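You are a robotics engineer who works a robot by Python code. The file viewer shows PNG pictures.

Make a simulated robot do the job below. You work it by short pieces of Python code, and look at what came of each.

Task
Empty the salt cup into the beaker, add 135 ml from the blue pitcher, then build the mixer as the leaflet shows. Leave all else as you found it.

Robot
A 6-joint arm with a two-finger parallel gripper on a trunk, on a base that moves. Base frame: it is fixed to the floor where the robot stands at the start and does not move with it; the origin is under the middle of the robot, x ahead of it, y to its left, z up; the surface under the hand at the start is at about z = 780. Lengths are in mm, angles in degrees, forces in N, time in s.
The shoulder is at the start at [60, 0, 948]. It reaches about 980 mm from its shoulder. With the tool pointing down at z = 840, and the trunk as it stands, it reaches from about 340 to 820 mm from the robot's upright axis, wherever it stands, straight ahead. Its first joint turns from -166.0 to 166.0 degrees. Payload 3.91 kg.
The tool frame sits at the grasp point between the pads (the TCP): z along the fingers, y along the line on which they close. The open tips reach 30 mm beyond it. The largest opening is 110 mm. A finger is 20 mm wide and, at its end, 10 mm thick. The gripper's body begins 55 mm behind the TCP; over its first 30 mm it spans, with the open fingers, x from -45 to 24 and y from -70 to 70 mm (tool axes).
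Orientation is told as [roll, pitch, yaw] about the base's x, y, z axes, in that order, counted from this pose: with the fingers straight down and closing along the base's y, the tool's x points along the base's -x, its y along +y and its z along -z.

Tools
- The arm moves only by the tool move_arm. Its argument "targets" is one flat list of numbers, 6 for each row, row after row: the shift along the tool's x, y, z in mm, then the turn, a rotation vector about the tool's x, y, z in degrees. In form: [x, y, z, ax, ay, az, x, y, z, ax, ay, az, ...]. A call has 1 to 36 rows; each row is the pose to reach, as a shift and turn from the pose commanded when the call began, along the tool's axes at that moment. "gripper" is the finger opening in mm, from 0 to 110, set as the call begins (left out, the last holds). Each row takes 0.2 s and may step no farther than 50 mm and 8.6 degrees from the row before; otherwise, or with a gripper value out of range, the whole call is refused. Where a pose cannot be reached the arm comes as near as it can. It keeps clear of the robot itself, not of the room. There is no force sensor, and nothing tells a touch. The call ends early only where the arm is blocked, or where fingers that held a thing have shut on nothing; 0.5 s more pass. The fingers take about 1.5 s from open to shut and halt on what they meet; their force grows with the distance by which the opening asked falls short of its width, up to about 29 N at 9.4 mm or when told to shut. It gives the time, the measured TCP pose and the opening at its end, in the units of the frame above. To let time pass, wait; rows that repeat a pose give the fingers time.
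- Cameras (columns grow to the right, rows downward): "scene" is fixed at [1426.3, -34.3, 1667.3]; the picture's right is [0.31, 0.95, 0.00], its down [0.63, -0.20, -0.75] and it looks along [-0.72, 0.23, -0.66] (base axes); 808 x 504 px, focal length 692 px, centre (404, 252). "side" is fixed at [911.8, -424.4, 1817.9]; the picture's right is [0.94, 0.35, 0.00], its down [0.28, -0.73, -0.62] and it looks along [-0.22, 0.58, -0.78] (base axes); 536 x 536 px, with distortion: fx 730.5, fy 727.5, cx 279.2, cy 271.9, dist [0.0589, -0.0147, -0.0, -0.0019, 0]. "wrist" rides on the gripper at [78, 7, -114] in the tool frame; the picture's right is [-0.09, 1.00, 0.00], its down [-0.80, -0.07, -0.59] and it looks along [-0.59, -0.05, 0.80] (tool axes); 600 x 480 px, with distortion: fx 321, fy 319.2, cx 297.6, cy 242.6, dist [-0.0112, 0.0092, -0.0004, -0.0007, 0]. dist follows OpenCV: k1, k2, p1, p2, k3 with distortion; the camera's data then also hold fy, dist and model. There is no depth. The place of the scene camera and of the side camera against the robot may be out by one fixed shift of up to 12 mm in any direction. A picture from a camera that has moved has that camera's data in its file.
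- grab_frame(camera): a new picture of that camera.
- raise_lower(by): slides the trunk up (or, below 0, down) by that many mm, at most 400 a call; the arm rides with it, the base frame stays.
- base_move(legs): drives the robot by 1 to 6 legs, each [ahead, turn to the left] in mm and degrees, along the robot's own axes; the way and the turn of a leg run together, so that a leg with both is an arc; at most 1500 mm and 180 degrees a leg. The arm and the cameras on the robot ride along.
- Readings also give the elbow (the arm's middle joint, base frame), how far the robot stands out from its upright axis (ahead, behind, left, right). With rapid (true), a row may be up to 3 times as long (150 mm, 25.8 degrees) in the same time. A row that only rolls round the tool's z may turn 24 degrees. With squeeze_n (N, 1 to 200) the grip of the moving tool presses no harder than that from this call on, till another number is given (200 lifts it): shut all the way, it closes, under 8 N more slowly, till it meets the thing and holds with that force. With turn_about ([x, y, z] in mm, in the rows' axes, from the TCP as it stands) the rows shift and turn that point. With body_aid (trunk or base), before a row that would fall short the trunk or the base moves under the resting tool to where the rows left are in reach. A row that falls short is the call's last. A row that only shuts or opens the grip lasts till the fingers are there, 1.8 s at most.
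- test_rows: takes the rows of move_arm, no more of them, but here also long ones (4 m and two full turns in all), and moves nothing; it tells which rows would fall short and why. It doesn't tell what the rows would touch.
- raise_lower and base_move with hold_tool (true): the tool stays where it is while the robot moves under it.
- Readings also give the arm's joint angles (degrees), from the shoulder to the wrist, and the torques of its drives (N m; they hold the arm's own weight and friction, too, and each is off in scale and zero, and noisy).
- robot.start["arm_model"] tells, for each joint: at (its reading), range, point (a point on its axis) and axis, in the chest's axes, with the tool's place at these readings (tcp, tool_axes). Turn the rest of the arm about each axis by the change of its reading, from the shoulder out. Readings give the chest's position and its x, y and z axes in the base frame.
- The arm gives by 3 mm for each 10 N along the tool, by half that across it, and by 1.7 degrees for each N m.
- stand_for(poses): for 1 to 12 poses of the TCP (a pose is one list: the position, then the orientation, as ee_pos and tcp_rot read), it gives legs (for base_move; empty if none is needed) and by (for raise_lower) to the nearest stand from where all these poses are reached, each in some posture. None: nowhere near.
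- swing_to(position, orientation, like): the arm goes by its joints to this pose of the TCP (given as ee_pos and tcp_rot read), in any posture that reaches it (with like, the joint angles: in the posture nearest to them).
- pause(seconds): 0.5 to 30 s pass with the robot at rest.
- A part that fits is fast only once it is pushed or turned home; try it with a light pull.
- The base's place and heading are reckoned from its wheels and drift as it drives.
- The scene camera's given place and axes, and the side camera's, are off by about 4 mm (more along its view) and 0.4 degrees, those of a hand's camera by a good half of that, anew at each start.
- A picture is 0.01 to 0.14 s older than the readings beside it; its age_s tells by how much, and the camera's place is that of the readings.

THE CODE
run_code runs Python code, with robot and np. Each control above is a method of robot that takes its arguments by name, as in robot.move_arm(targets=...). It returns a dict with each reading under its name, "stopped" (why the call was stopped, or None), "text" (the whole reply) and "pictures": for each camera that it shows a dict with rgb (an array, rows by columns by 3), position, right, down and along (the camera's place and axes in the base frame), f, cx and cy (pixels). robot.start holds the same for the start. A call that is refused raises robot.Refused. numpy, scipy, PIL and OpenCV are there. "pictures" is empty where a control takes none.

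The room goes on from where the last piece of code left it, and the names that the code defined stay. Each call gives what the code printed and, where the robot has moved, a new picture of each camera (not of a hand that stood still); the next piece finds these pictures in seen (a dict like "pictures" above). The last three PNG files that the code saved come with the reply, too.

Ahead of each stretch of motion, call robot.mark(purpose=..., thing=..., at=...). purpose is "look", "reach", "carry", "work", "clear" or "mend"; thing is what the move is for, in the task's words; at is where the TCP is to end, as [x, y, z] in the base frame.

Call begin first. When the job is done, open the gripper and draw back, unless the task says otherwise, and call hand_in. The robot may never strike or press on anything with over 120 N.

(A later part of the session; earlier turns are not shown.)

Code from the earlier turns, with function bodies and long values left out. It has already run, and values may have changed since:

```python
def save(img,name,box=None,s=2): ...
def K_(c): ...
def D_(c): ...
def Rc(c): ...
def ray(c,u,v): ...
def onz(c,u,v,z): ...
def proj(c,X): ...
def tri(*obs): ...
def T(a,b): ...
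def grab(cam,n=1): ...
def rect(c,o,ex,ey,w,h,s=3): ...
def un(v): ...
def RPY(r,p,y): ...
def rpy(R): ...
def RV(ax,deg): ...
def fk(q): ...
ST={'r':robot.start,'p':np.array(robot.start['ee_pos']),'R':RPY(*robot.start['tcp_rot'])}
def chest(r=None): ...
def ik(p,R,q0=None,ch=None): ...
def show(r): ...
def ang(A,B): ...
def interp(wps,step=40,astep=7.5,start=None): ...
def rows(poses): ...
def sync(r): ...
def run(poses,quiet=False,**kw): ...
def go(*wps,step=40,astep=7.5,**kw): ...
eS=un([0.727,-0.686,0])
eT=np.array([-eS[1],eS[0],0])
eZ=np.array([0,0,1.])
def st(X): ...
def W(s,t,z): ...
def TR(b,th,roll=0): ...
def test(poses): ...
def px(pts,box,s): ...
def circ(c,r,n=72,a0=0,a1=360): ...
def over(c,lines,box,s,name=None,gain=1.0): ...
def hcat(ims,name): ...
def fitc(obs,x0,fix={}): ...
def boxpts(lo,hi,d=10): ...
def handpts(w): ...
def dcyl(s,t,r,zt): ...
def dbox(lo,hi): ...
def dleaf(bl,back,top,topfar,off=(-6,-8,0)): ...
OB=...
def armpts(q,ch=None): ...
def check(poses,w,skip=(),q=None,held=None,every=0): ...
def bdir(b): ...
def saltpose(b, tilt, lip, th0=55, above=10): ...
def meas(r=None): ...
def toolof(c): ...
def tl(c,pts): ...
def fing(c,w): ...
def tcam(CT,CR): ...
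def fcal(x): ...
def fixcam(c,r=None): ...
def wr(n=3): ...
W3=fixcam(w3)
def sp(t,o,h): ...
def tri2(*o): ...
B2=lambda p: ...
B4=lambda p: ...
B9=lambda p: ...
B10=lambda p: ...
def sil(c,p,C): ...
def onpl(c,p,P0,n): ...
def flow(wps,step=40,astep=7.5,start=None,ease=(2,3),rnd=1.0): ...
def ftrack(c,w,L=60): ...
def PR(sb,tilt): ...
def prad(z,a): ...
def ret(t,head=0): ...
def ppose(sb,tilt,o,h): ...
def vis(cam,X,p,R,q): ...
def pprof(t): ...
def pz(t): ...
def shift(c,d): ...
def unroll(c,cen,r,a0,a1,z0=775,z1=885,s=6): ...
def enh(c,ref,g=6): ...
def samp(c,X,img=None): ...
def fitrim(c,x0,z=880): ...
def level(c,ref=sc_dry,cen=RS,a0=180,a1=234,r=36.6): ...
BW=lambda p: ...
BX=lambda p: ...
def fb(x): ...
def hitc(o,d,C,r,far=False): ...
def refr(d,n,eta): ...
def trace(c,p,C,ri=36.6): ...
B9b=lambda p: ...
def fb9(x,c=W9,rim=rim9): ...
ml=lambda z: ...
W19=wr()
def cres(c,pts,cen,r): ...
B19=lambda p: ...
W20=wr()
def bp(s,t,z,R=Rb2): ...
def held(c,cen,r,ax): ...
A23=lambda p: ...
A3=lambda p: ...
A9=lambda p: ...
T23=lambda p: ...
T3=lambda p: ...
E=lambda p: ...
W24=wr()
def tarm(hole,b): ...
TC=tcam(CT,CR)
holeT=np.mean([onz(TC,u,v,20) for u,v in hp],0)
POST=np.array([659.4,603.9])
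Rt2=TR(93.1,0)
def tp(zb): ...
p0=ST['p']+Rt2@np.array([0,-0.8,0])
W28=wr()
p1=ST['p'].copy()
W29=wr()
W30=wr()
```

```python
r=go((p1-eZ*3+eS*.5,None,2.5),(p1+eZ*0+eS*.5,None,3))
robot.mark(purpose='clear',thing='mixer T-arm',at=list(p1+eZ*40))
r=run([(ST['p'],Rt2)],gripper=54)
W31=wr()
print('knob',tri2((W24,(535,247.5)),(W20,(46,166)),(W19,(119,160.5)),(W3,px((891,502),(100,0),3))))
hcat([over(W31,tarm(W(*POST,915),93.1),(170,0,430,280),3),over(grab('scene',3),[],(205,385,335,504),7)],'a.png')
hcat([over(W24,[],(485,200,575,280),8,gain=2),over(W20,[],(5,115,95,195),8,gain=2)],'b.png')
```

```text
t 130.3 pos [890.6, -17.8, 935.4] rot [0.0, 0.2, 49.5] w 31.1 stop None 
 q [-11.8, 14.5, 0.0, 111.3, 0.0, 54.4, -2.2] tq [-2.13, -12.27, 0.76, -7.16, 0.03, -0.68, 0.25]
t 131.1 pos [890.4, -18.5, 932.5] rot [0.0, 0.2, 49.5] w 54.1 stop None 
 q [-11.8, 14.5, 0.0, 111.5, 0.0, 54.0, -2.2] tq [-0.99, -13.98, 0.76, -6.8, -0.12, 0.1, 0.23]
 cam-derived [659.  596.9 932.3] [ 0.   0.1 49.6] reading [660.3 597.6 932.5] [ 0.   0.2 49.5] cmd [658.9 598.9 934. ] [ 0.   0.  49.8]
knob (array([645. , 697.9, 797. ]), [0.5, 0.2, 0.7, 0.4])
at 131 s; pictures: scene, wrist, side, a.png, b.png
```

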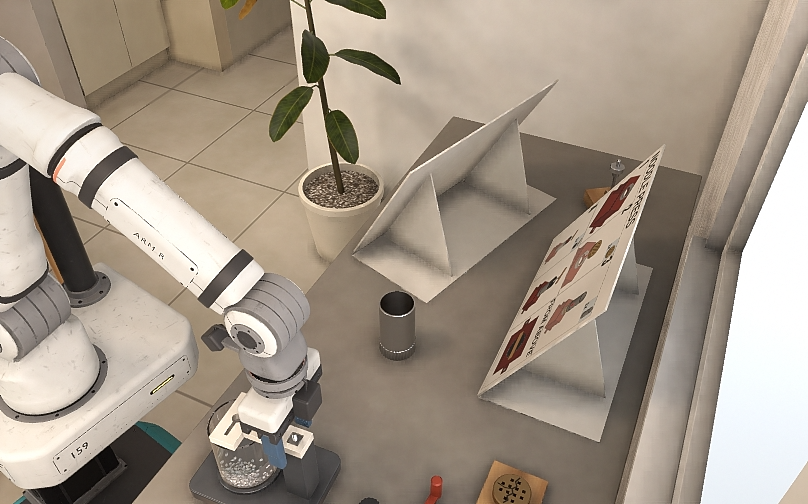

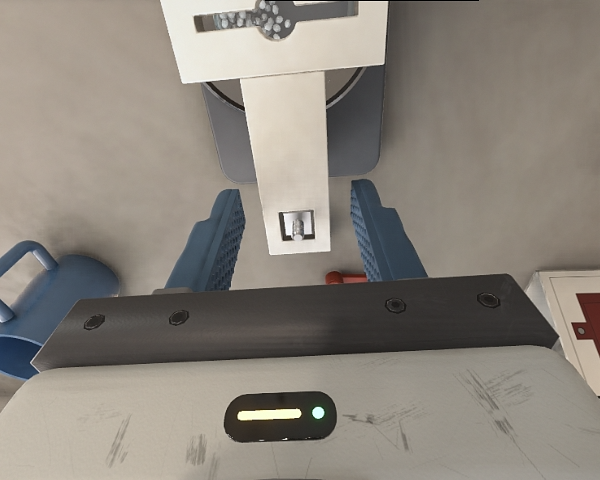

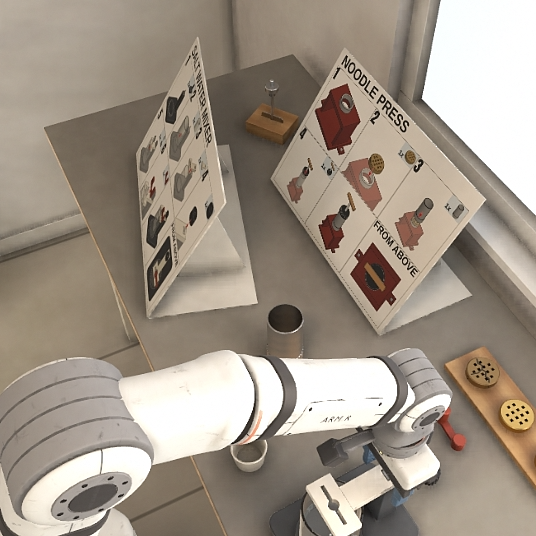

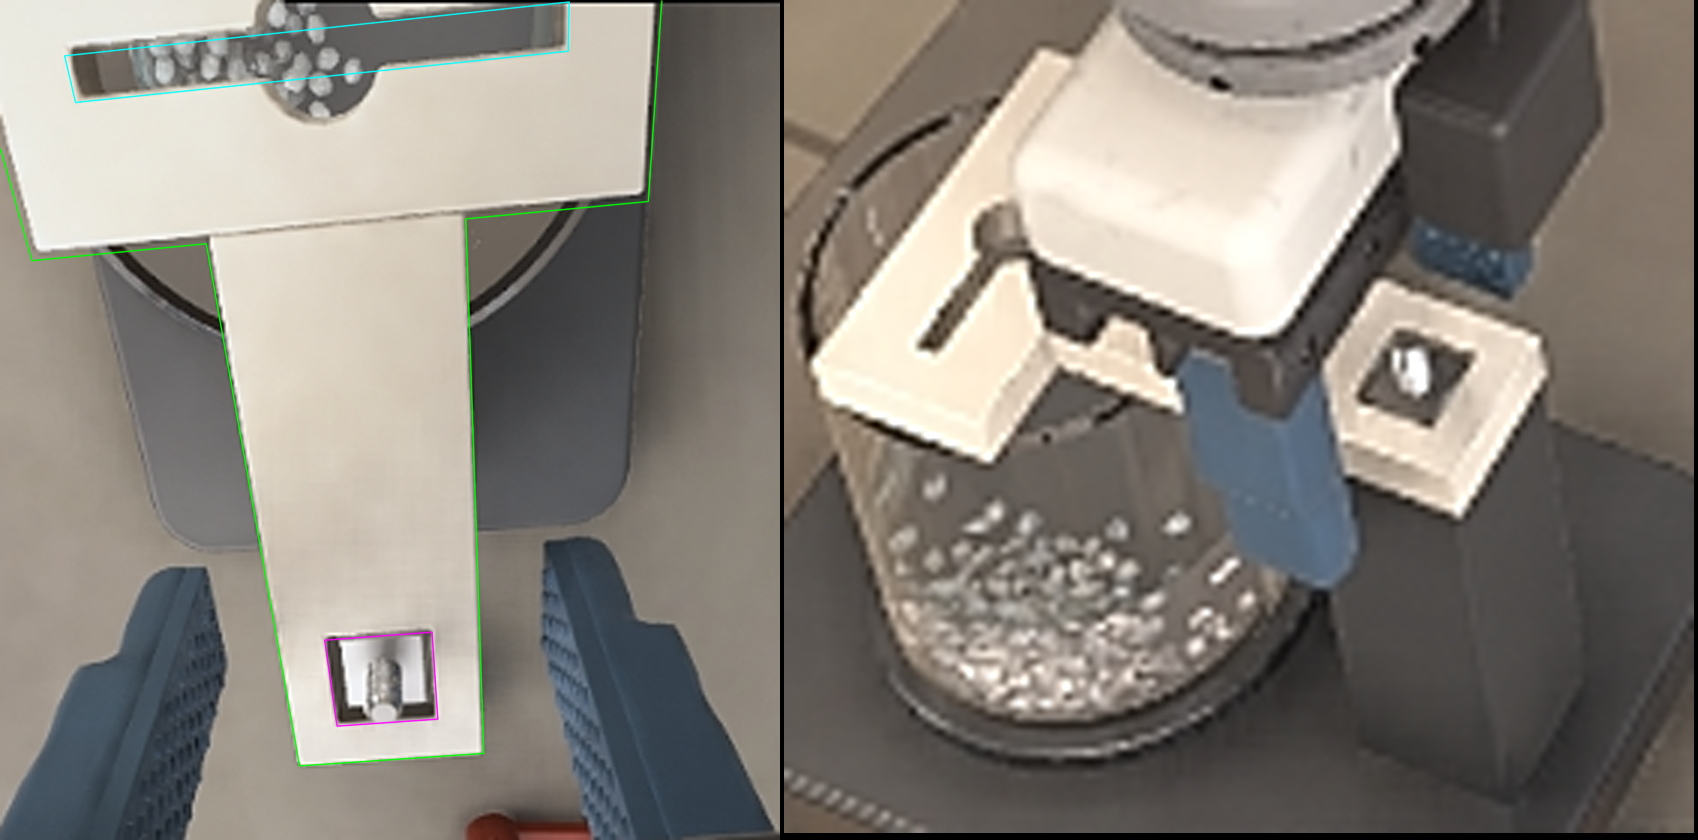

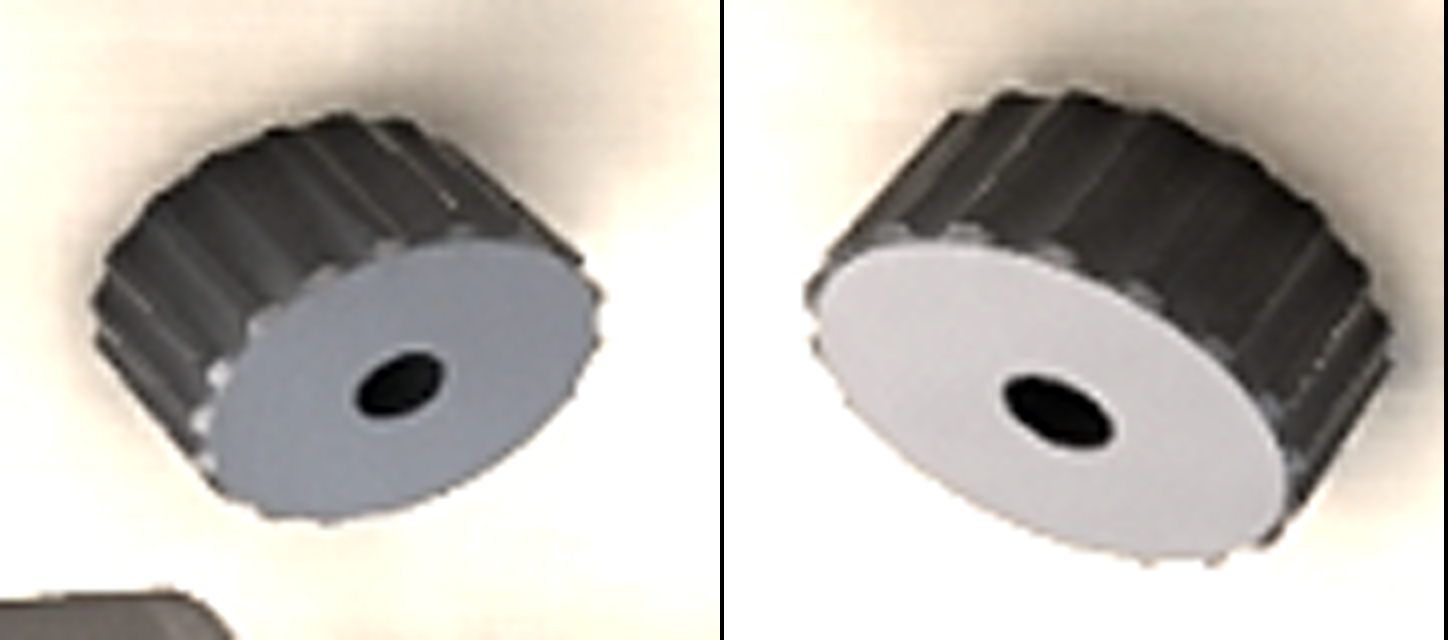

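```python
OB['post']=dbox([642,586,780],[677,622,915]); OB['stud']=dcyl(*POST,4,926); OB['T']=dbox([622,498,902],[704,540,916]); OB['T2']=dbox([643,540,902],[680,622,916]); OB.pop('knob',None)
KG=W(645,698.5,813.5); Rk=TR(250,0)
ps=flow([(ST['p']+eZ*36,TR(96,0),18),(W(652,660,985),TR(150,0),30),(W(645,698,965),TR(215,0),30),(KG+eZ*32,Rk,32)],astep=8.4,ease=(1,2)); check(ps+interp([(KG,Rk)],start=ps[-1]),54); test(ps[:36])
robot.mark(purpose='reach',thing='mixer knob',at=list(KG))
r=run(ps); W32=wr()
over(W32,[circ(W(645,698,797),15),circ(W(645,698,797),3.3)],(220,130,380,270),6,'a.png');
```

```text
n 24 ikerr 0.0 qmin [ -13.4   12.8    0.    90.1    0.    45.9 -157.7] qmax [-12.1  36.2   0.  110.8   0.   64.9  -2.6] maxstep [0.1 2.7 0.  2.  0.  3.8 8.1]
{('post', 'fing'): (8.2, 0), ('stud', 'fing'): (22.1, 1), ('T2', 'fing'): (5.2, 0), ('post', 'body'): (27.3, 21), ('T2', 'body'): (27.3, 20), ('crank', 'fing'): (33.1, 23), ('table', 'fing'): (3.5, 23)}
every row is in reach
t 136.1 pos [949.3, 63.1, 843.8] rot [0.2, -0.3, -153.4] w 54.1 stop None 
 q [-13.1, 33.6, 0.0, 96.8, -0.1, 49.9, -157.8] tq [-1.86, -19.43, 0.47, -6.92, -0.11, -0.04, 0.19]
 cam-derived [646.9 696.1 843.3] [   0.2   -0.2 -153.4] reading [647.1 697.4 843.8] [   0.2   -0.3 -153.4] cmd [645.  698.5 845.5] [   0.     0.  -153.3]
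at 136 s; pictures: scene, wrist, side, a.png
```

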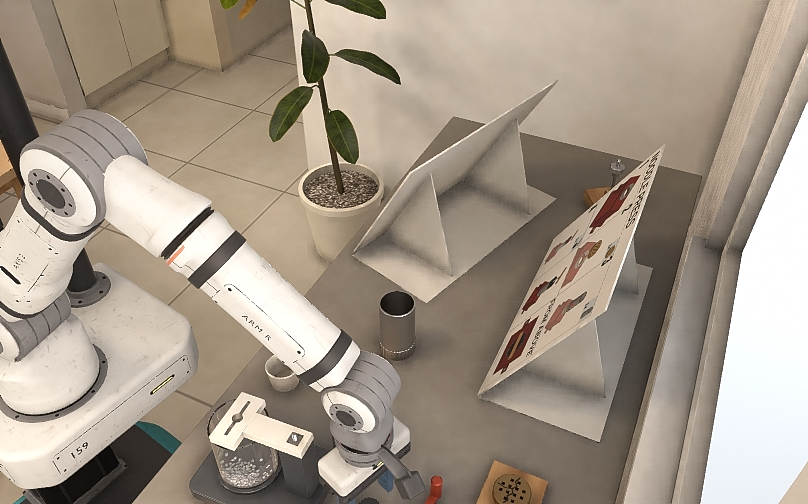

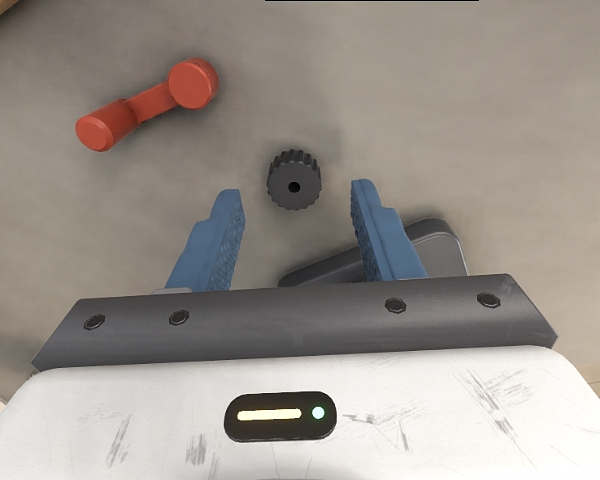

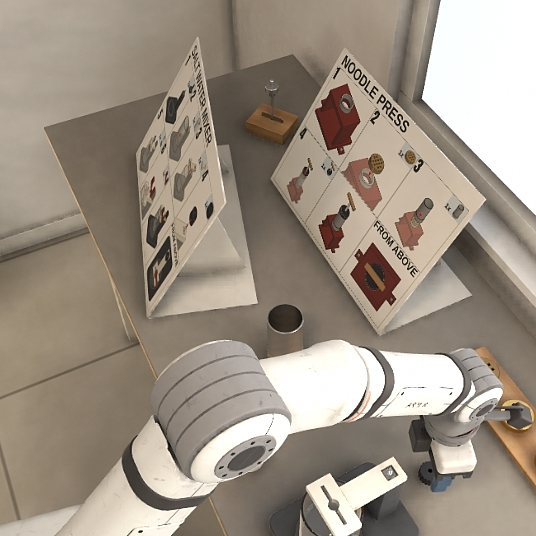

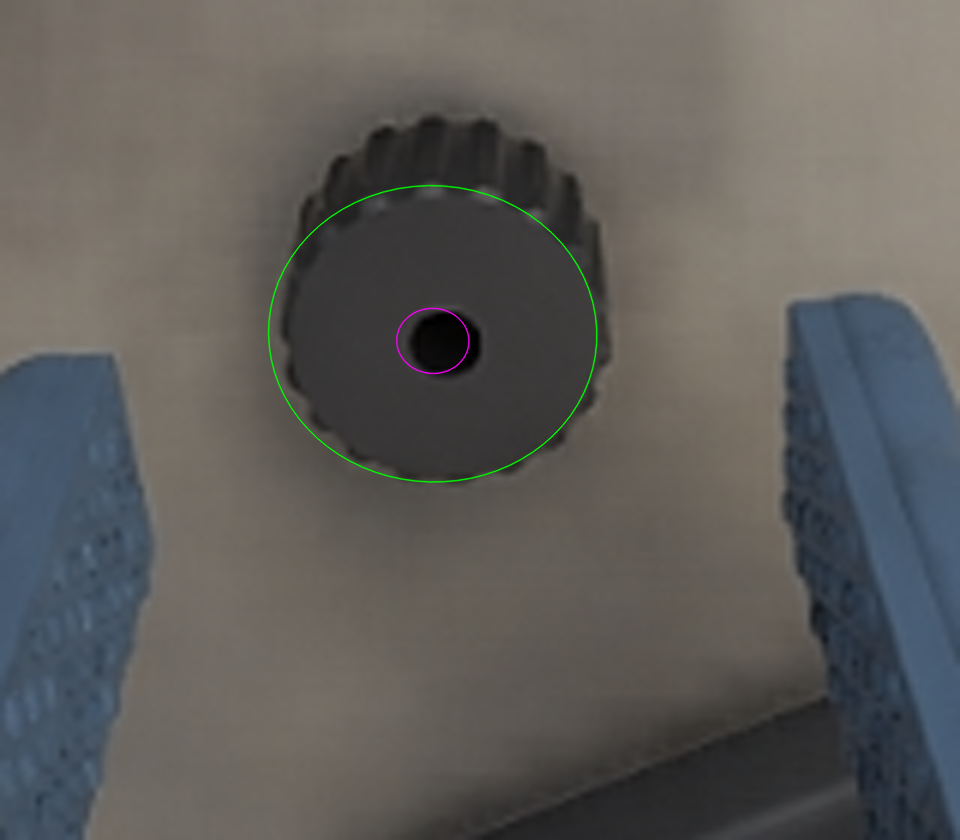

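```python
d=onz(TC,*px((446,344),(220,130),6),46.8); print(d); d[2]=0
KG=ST['p']+Rk@d; KG[2]=815.3
r=run(flow([(KG,Rk,14)],ease=(1,2)))
r=run([(KG,Rk)],gripper=0,squeeze_n=200)
W33=wr()
def tc(x,y,z,r): a=np.linspace(0,2*np.pi,60); return np.stack([x+r*np.cos(a),y+r*np.sin(a),z+0*a],1)
over(W33,[tl(W33,tc(0,0,17,3.3)),tl(W33,tc(0,0,17,14.7)),tl(W33,tc(0,0,33,14.7))],(240,155,350,255),9,'a.png',1.5);
```

```text
[ 0.2 -1.3 46.8]
t 137.3 pos [947.1, 65.5, 814.6] rot [0.2, -0.3, -153.5] w 54.1 stop None 
 q [-13.3, 36.1, 0.0, 97.8, -0.1, 46.4, -157.5] tq [-1.83, -19.3, 0.01, -6.31, -0.13, 0.01, 0.22]
t 138.3 pos [947.5, 65.9, 814.7] rot [0.2, -0.3, -153.5] w 28.1 stop None 
 q [-13.3, 36.1, 0.0, 97.6, -0.1, 46.5, -157.5] tq [-1.91, -20.23, 0.46, -6.95, -0.18, 0.06, 0.27]
 cam-derived [643.1 696.7 813.2] [   0.3   -0.2 -153.6] reading [643.9 698.2 814.7] [   0.2   -0.3 -153.5] cmd [643.8 699.1 815.3] [   0.     0.  -153.3]
at 138 s; pictures: scene, wrist, side, a.png
```

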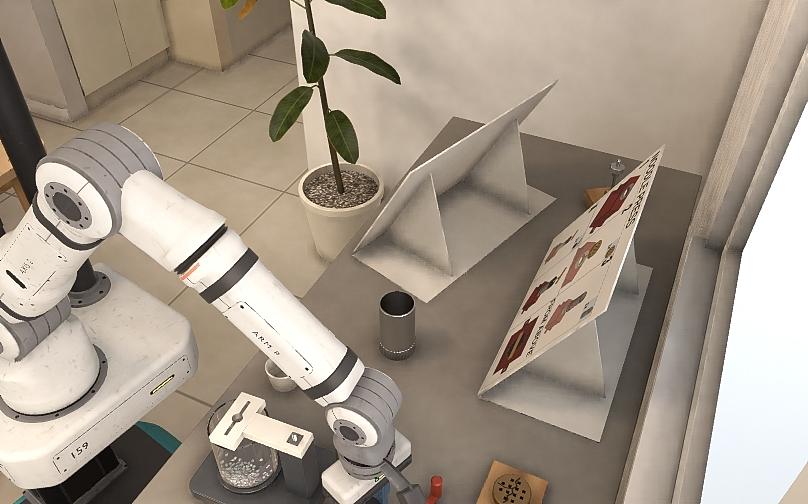

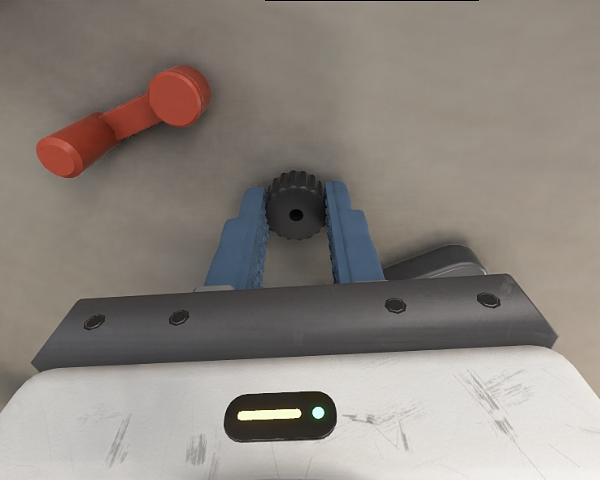

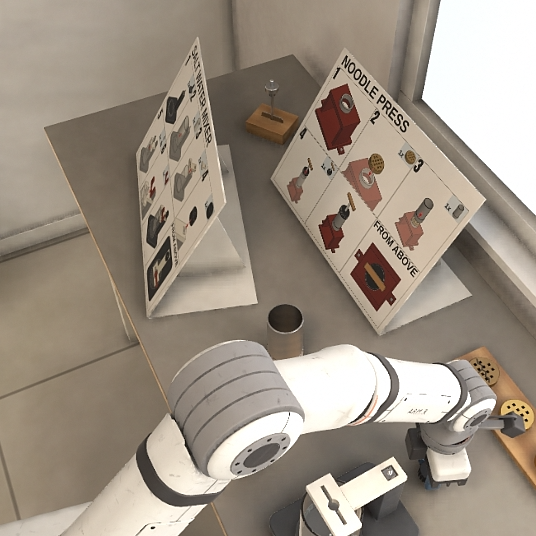

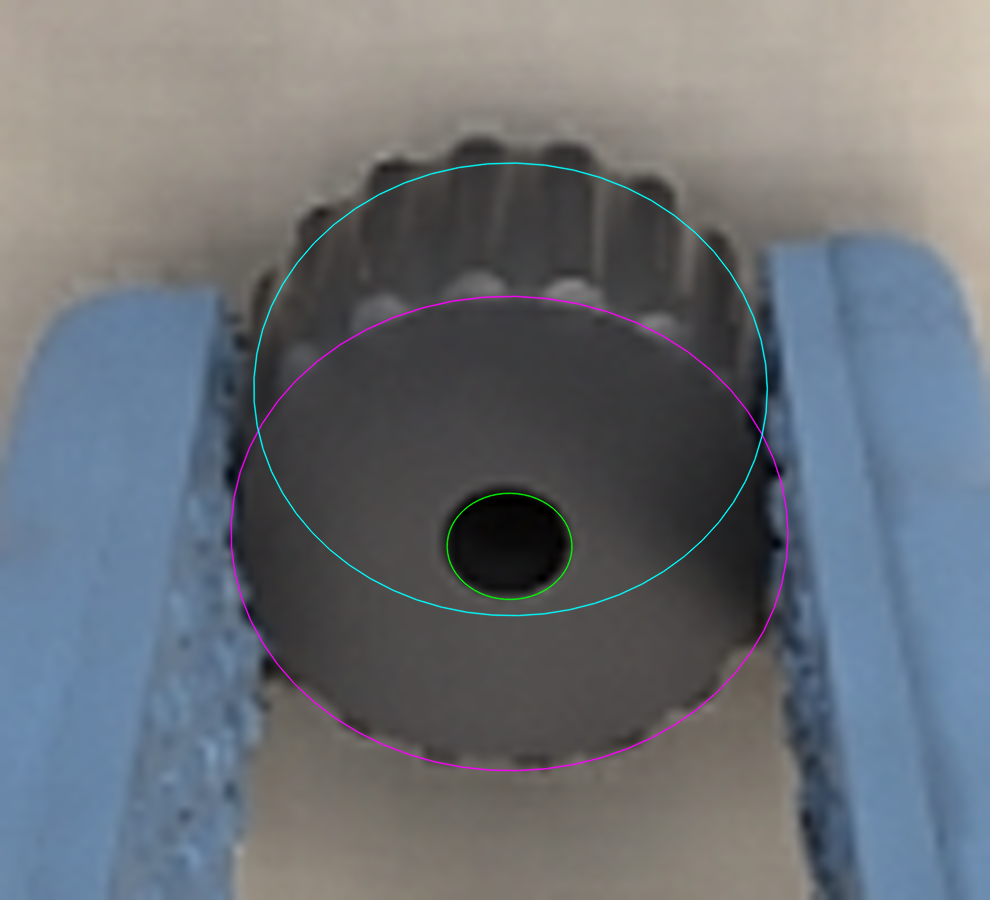

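```python
Rk2=TR(256,0); K0=W(*POST,965)+eT*1.0
KT=np.vstack([tc(0,0,17,15),tc(0,0,35,15)])
ps=flow([(KG+eZ*25,Rk,15),(W(648,690,950),Rk,35),(W(656,640,985),Rk2,30),(K0+eZ*14,Rk2,20),(K0,Rk2,6)],ease=(1,2)); check(ps,28,held=KT)
robot.mark(purpose='carry',thing='mixer knob',at=list(K0))
r=run(ps); W34=wr()
hcat([over(W34,tarm(W(*POST,915),93.1)+[tl(W34,tc(0,0,17.3,3.3))],(200,130,400,300),5),over(grab('scene',3),[],(245,385,355,485),7)],'a.png')
save(W34,'b.png',(230,140,370,300),7)
```

```text
n 14 ikerr 0.0 qmin [ -13.5   12.8    0.    94.     0.    46.9 -165. ] qmax [ -12.    35.6    0.   107.8    0.    63.  -157.6] maxstep [0.3 3.4 0.  3.4 0.  3.8 2.4]
{('table', 'fing'): (10.9, 0), ('table', 'held'): (5.9, 0), ('post', 'body'): (26.3, 2), ('T2', 'body'): (26.3, 2), ('post', 'fing'): (20.0, 13), ('post', 'held'): (15.0, 13), ('T2', 'fing'): (19.0, 13), ('T2', 'held'): (14.0, 13), ('stud', 'fing'): (13.4, 13), ('stud', 'held'): (10.8, 13)}
t 141.4 pos [894.7, -12.7, 964.7] rot [0.2, -0.2, -147.4] w 28.1 stop None 
 q [-11.9, 13.4, 0.0, 107.6, -0.1, 59.3, -165.1] tq [-1.18, -13.58, 0.68, -7.45, -0.14, 0.06, 0.23]
 cam-derived [659.1 603.2 963.8] [   0.1   -0.3 -147.3] reading [659.4 604.8 964.7] [   0.2   -0.2 -147.4] cmd [659.4 604.9 965. ] [   0.     0.  -147.3]
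at 141 s; pictures: scene, wrist, side, a.png, b.png
```

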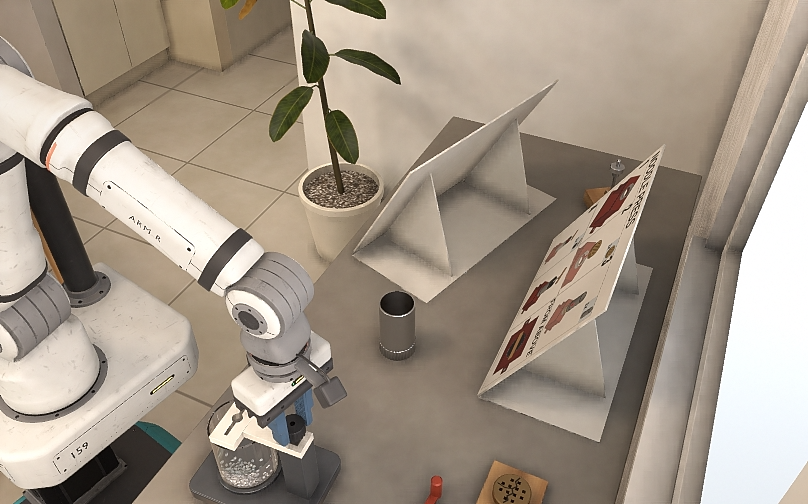

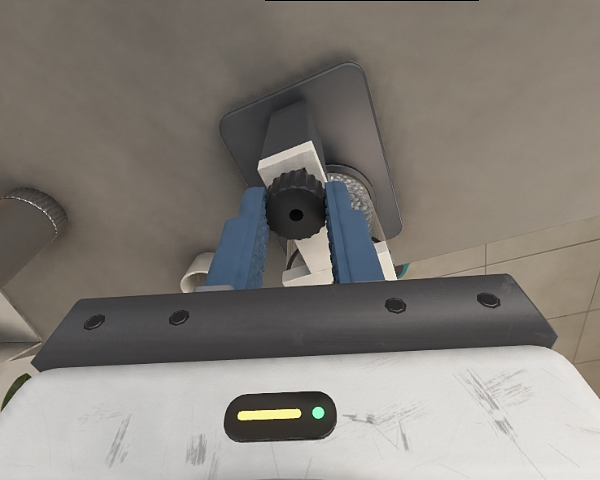

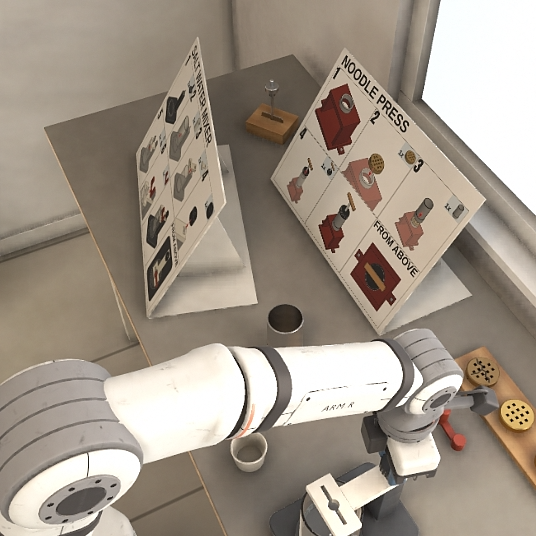

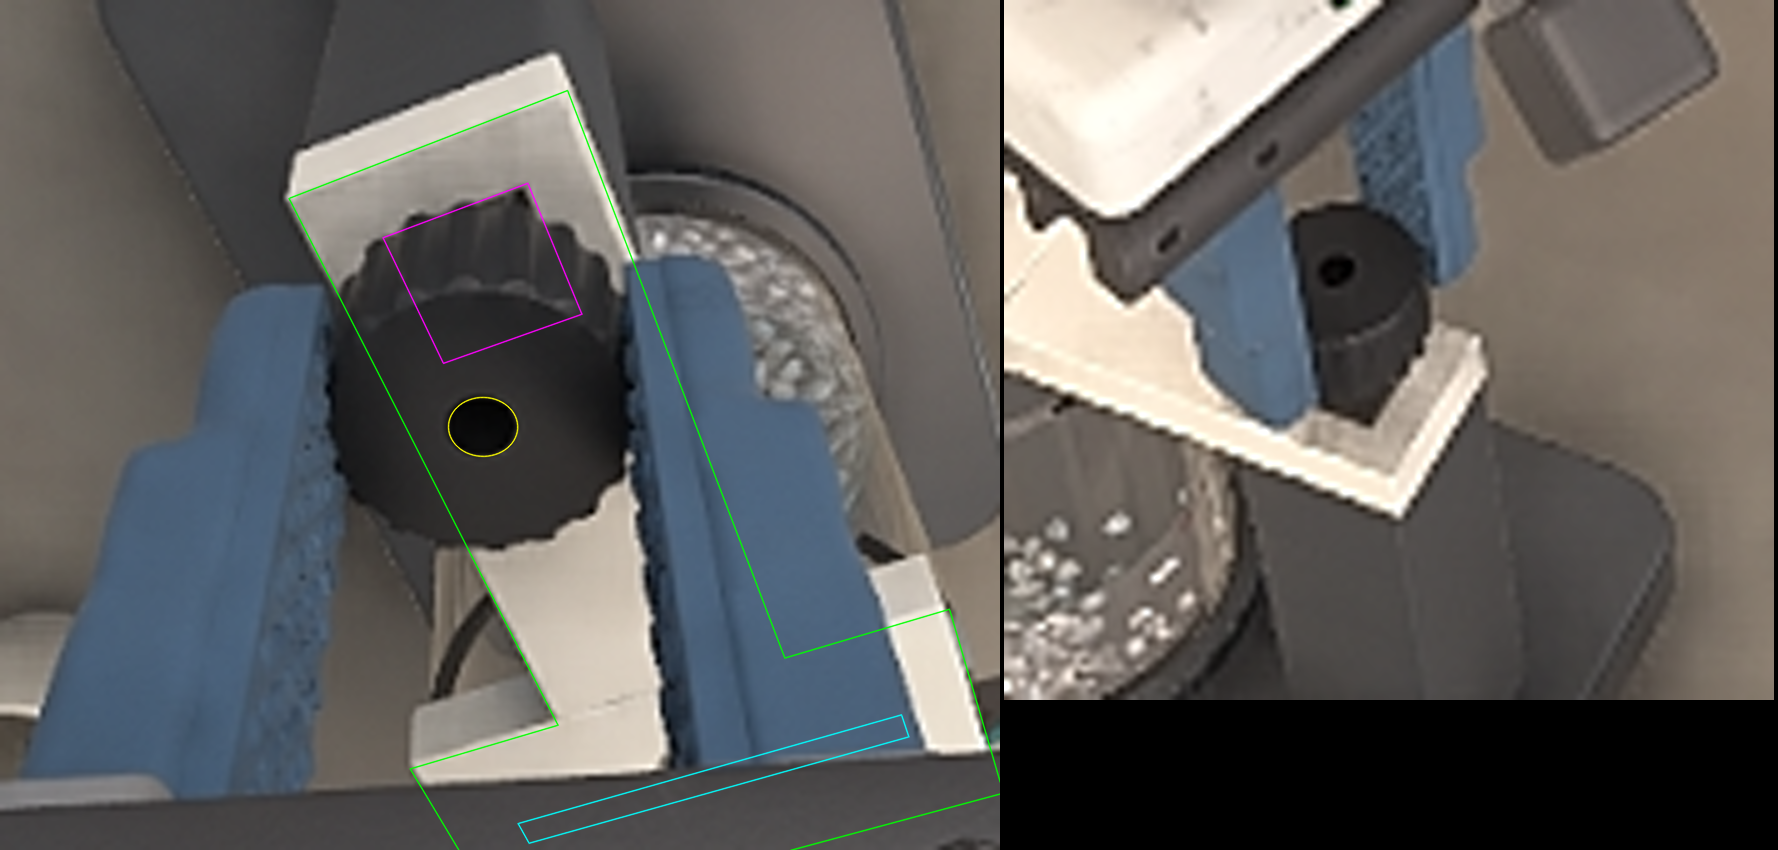

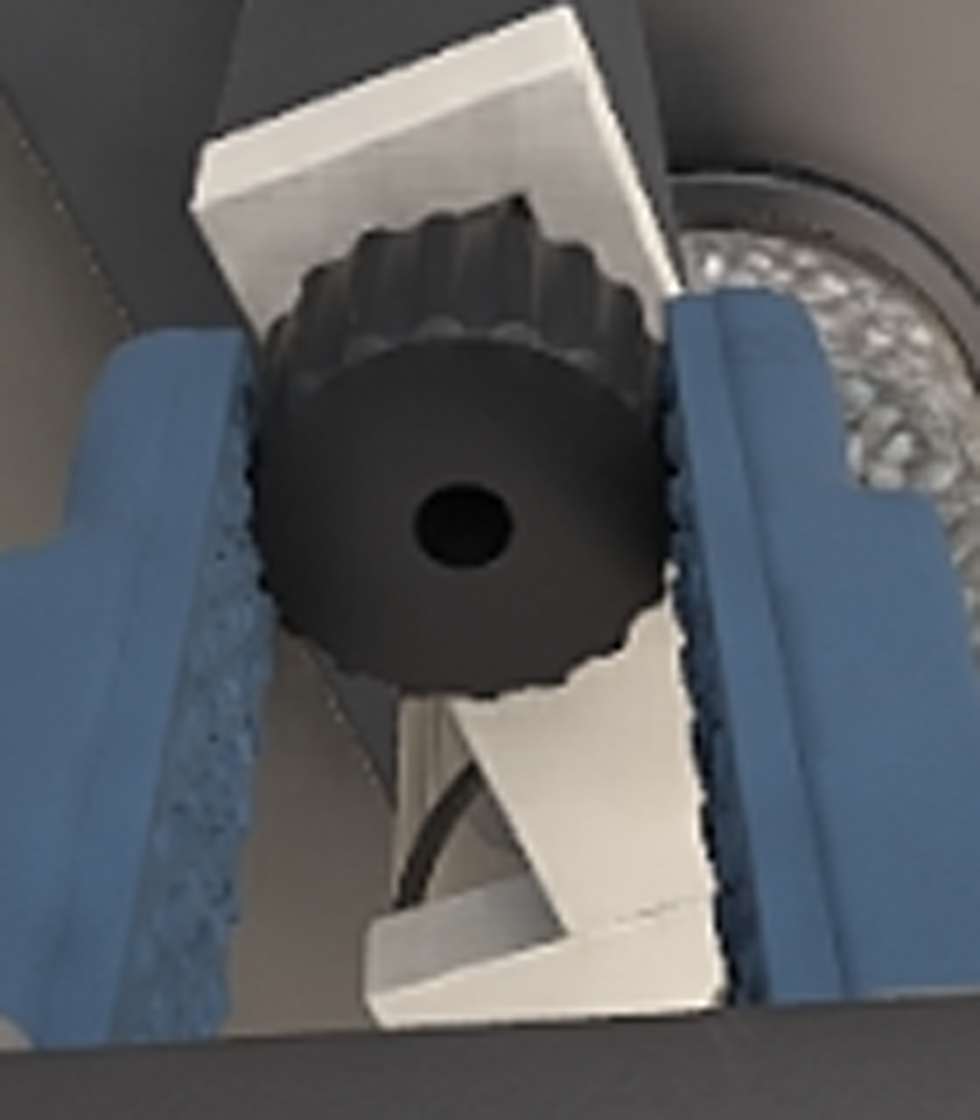

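```python
robot.mark(purpose='work',thing='mixer knob',at=list(W(*POST,950)))
r=go((K0-eZ*8,None,1.6)); W35=wr()
hcat([over(W35,tarm(W(*POST,915),93.1)+[tl(W35,tc(0,0,17.3,3.3))],(200,130,400,300),5),over(grab('scene',3),[],(245,385,355,485),7)],'a.png')
```

```text
t 142.5 pos [895.2, -14.0, 956.8] rot [-0.2, 0.0, -147.4] w 28.1 stop None 
 q [-11.8, 13.6, 0.0, 108.6, 0.2, 57.7, -165.4] tq [-1.09, -13.65, 0.35, -7.35, -0.27, -0.2, 0.14]
 cam-derived [659.6 602.4 956. ] [  -0.     0.1 -147.4] reading [660.7 604.2 956.8] [  -0.2    0.  -147.4] cmd [659.4 604.9 957. ] [   0.     0.  -147.3]
at 143 s; pictures: scene, wrist, side, a.png
```

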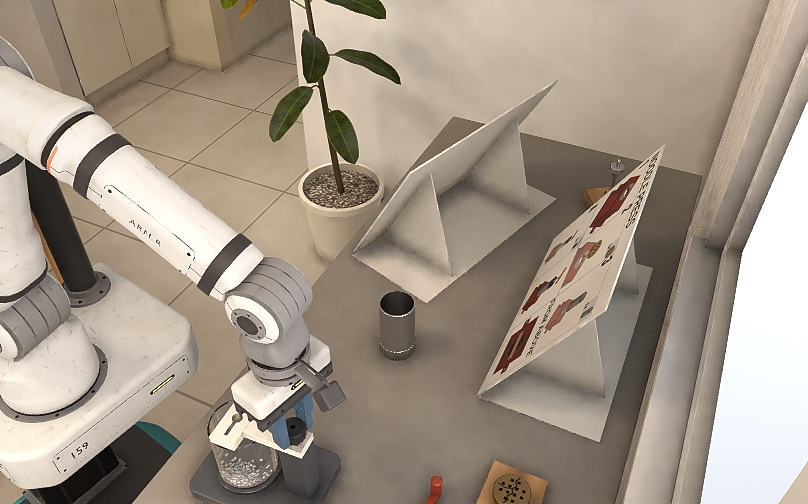

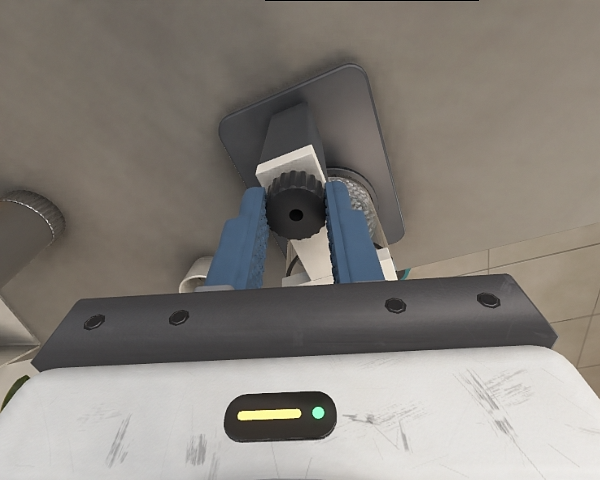

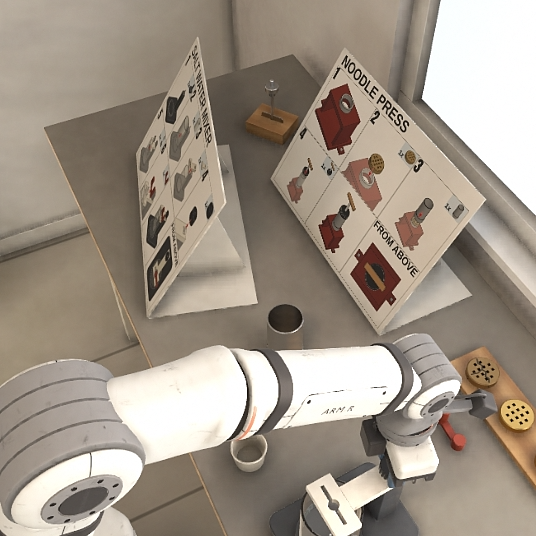

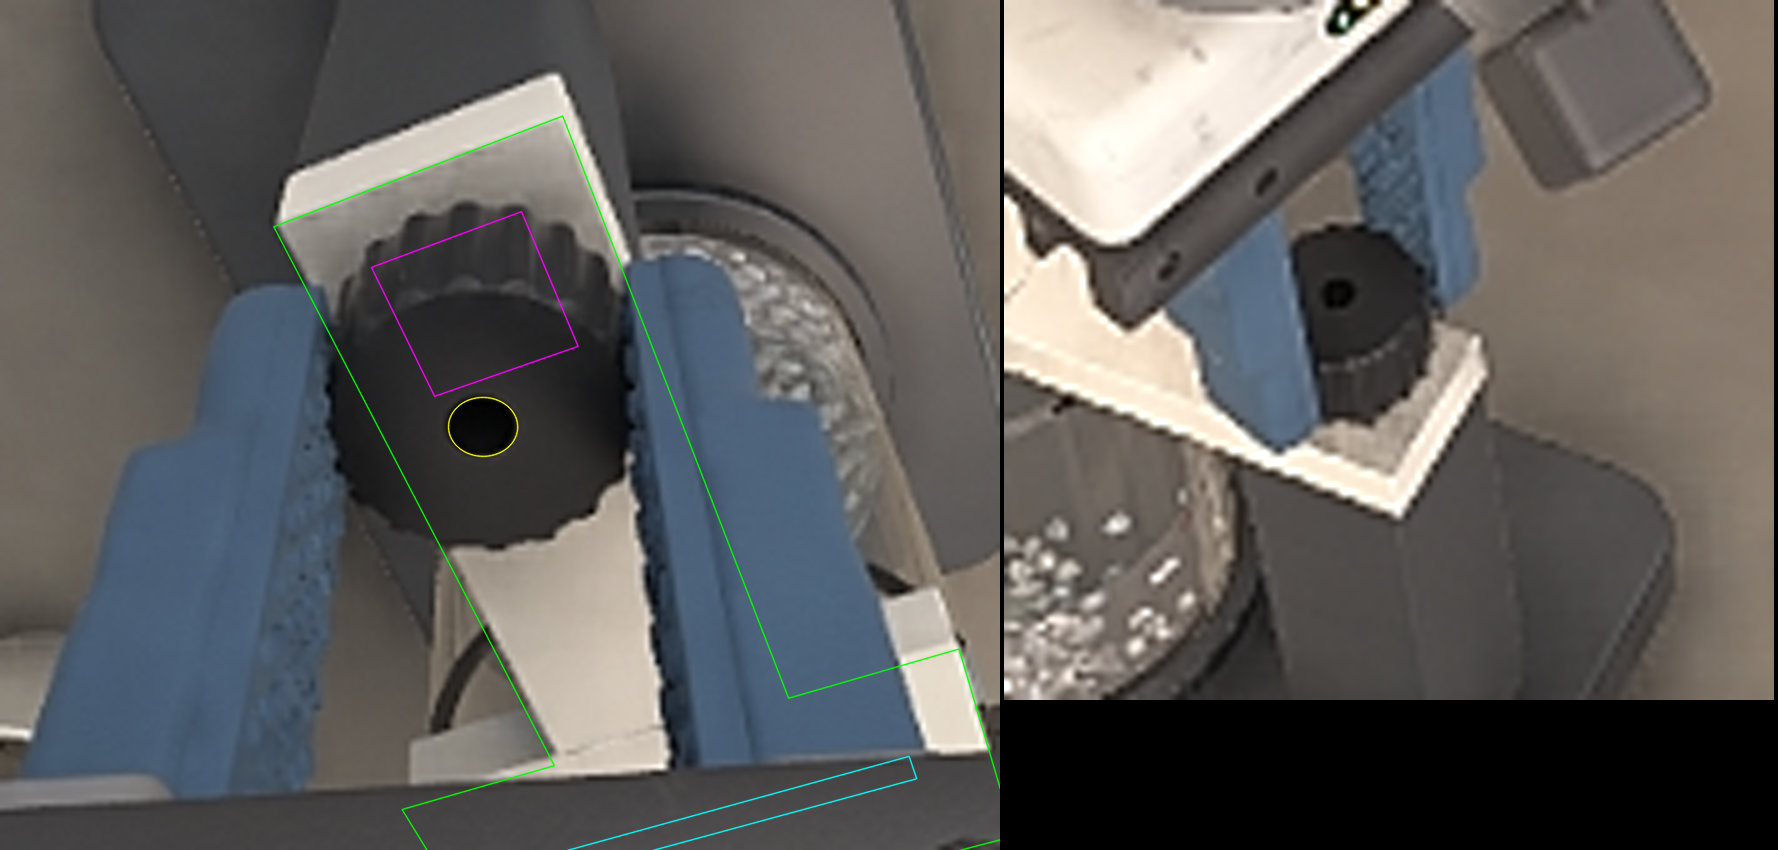

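```python
r=go((K0-eZ*11.5,None,1.8))
if r['ee_pos'][2]<954.3: r=go((K0-eZ*15,None,1.8))
W36=wr()
hcat([over(W36,tarm(W(*POST,915),93.1)+[tl(W36,tc(0,0,17.3,3.3))],(200,130,400,300),5),over(grab('scene',3),[],(245,385,355,485),7)],'a.png')
```

```text
t 143.1 pos [893.5, -12.0, 953.8] rot [-0.1, -0.1, -147.4] w 28.1 stop None 
 q [-11.9, 13.8, 0.0, 108.9, 0.1, 57.2, -165.2] tq [-1.93, -12.16, 0.97, -6.79, -0.26, -0.19, 0.1]
t 143.7 pos [893.5, -12.1, 953.8] rot [-0.1, 0.0, -147.4] w 28.1 stop None 
 q [-11.9, 13.9, 0.0, 108.8, 0.1, 57.1, -165.2] tq [-1.29, -8.77, 0.8, -3.97, -0.15, -0.15, 0.2]
 cam-derived [658.4 602.7 953.2] [  -0.1    0.1 -147.5] reading [658.2 604.4 953.8] [  -0.1    0.  -147.4] cmd [659.4 604.9 950. ] [   0.     0.  -147.3]
at 144 s; pictures: scene, wrist, side, a.png
```

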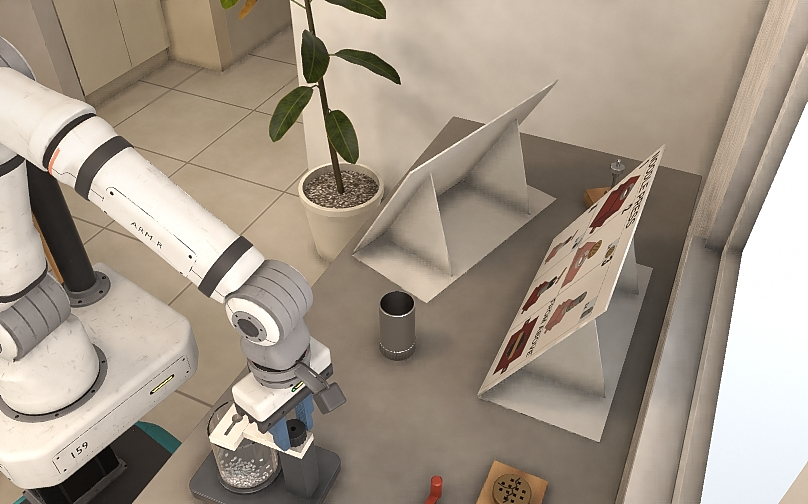

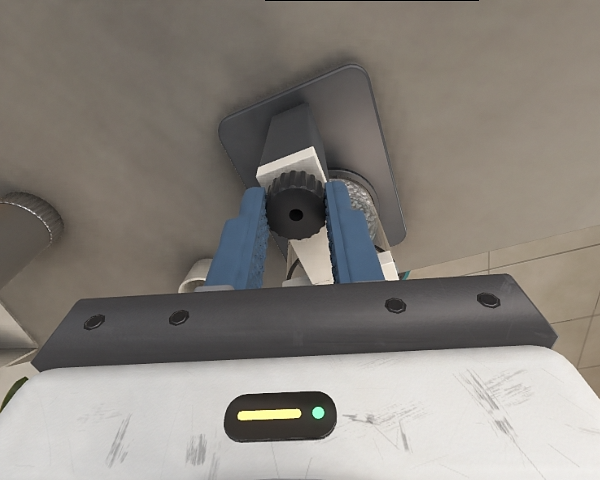

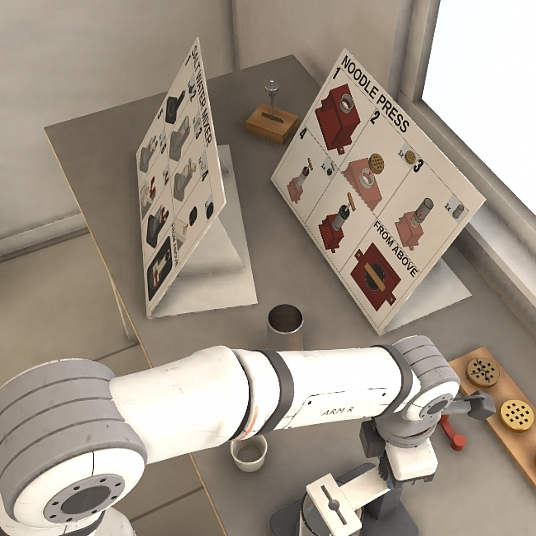

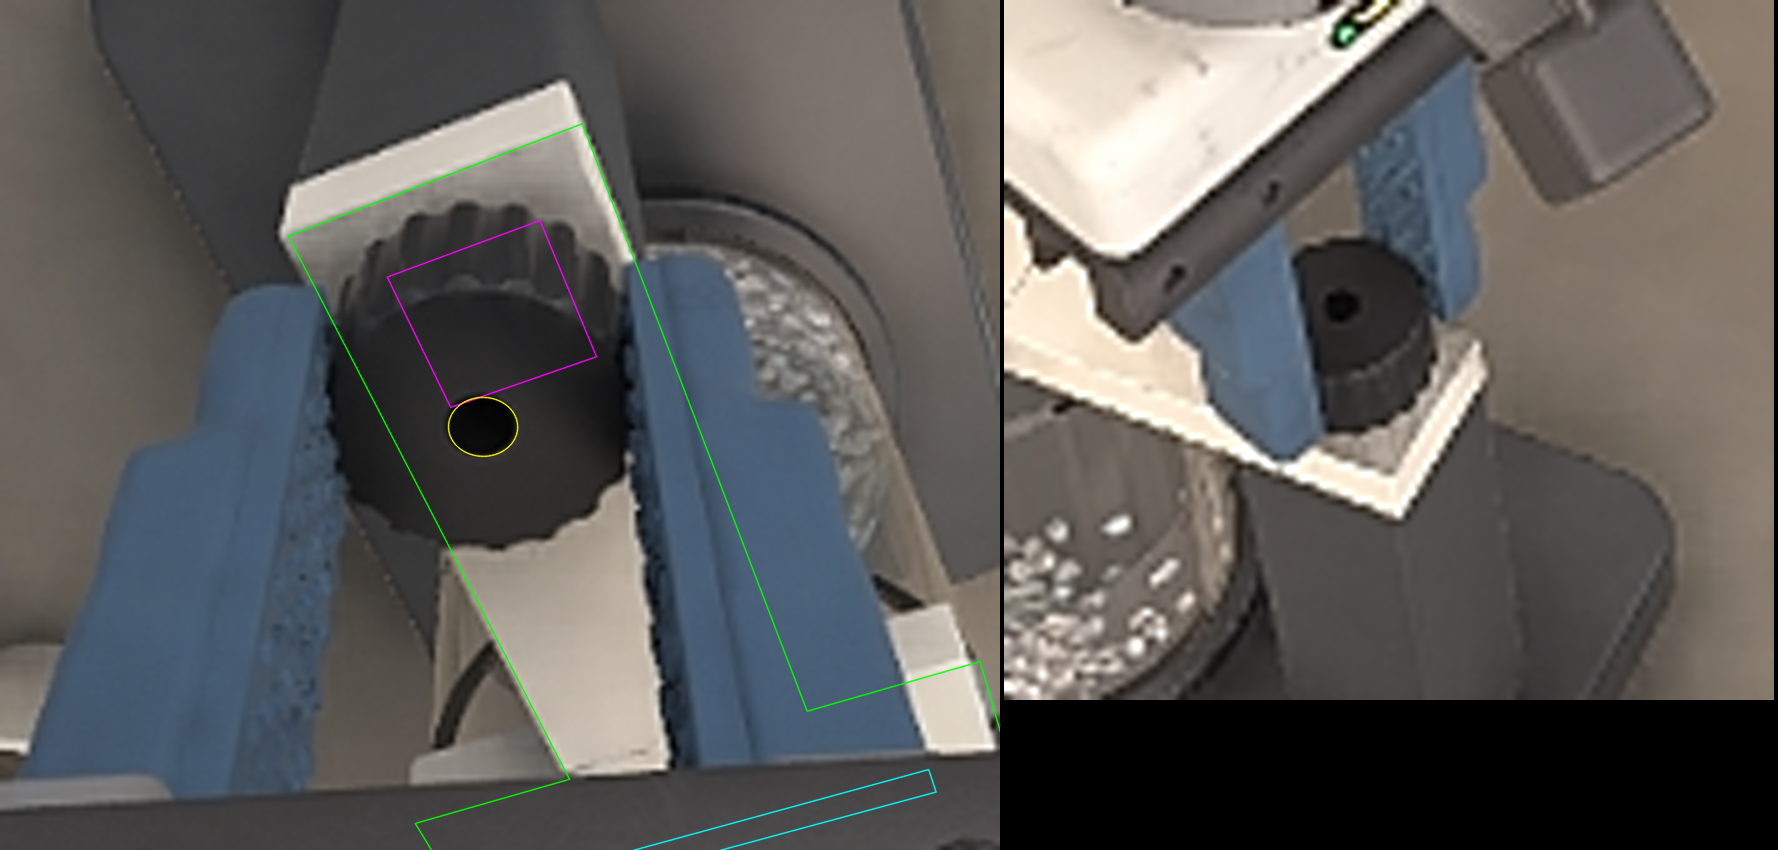

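```python
KB=256
def turn(deg,z,step=16,**kw):
    global KB
    n=int(np.ceil(abs(deg)/step)); p0=ST['p'].copy(); p1=np.array([p0[0],p0[1],z]); 
    t=[x for i in range(1,n+1) for x in (0,0,(p0[2]-z)*i/n,0,0,deg*i/n)]
    r=robot.move_arm(targets=[float(x) for x in t],**kw); KB-=deg; ST['r']=r; ST['p']=p1; ST['R']=TR(KB,0); show(r); return r
r=turn(8,951,8,squeeze_n=20)
for i in range(2):
    r=turn(64,951)
    if r['stopped'] or abs(r['joint torques'][6]-.22)>.3: break
W37=wr()
hcat([over(W37,tarm(W(*POST,915),93.1)+[tl(W37,tc(0,0,17.3,3.3))],(200,130,400,300),5),over(grab('scene',3),[],(245,385,355,485),7)],'a.png')
```

```text
t 144.4 pos [893.5, -12.0, 953.8] rot [-0.1, 0.0, -155.2] w 28.1 stop None 
 q [-11.8, 13.9, 0.0, 108.9, 0.2, 57.1, -157.5] tq [-0.16, -10.21, 0.49, -5.49, -0.57, -0.48, 0.25]
t 145.6 pos [893.5, -11.7, 953.5] rot [-0.3, 0.0, 140.8] w 28.1 stop None 
 q [-11.9, 13.9, 0.0, 108.9, 0.1, 57.1, -93.4] tq [0.9, -10.59, 0.3, -4.47, -0.83, 0.27, 0.31]
t 146.8 pos [893.8, -11.6, 953.3] rot [-0.2, -0.3, 77.0] w 28.0 stop None 
 q [-11.9, 13.8, 0.0, 109.0, 0.0, 56.9, -29.4] tq [-1.07, -11.06, 0.51, -4.19, -0.28, 0.39, 0.29]
 cam-derived [657.4 604.8 951.8] [-0.1 -0.3 76.9] reading [658.  605.  953.3] [-0.2 -0.3 77. ] cmd [659.4 604.9 951. ] [ 0.   0.  76.7]
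at 147 s; pictures: scene, wrist, side, a.png
```

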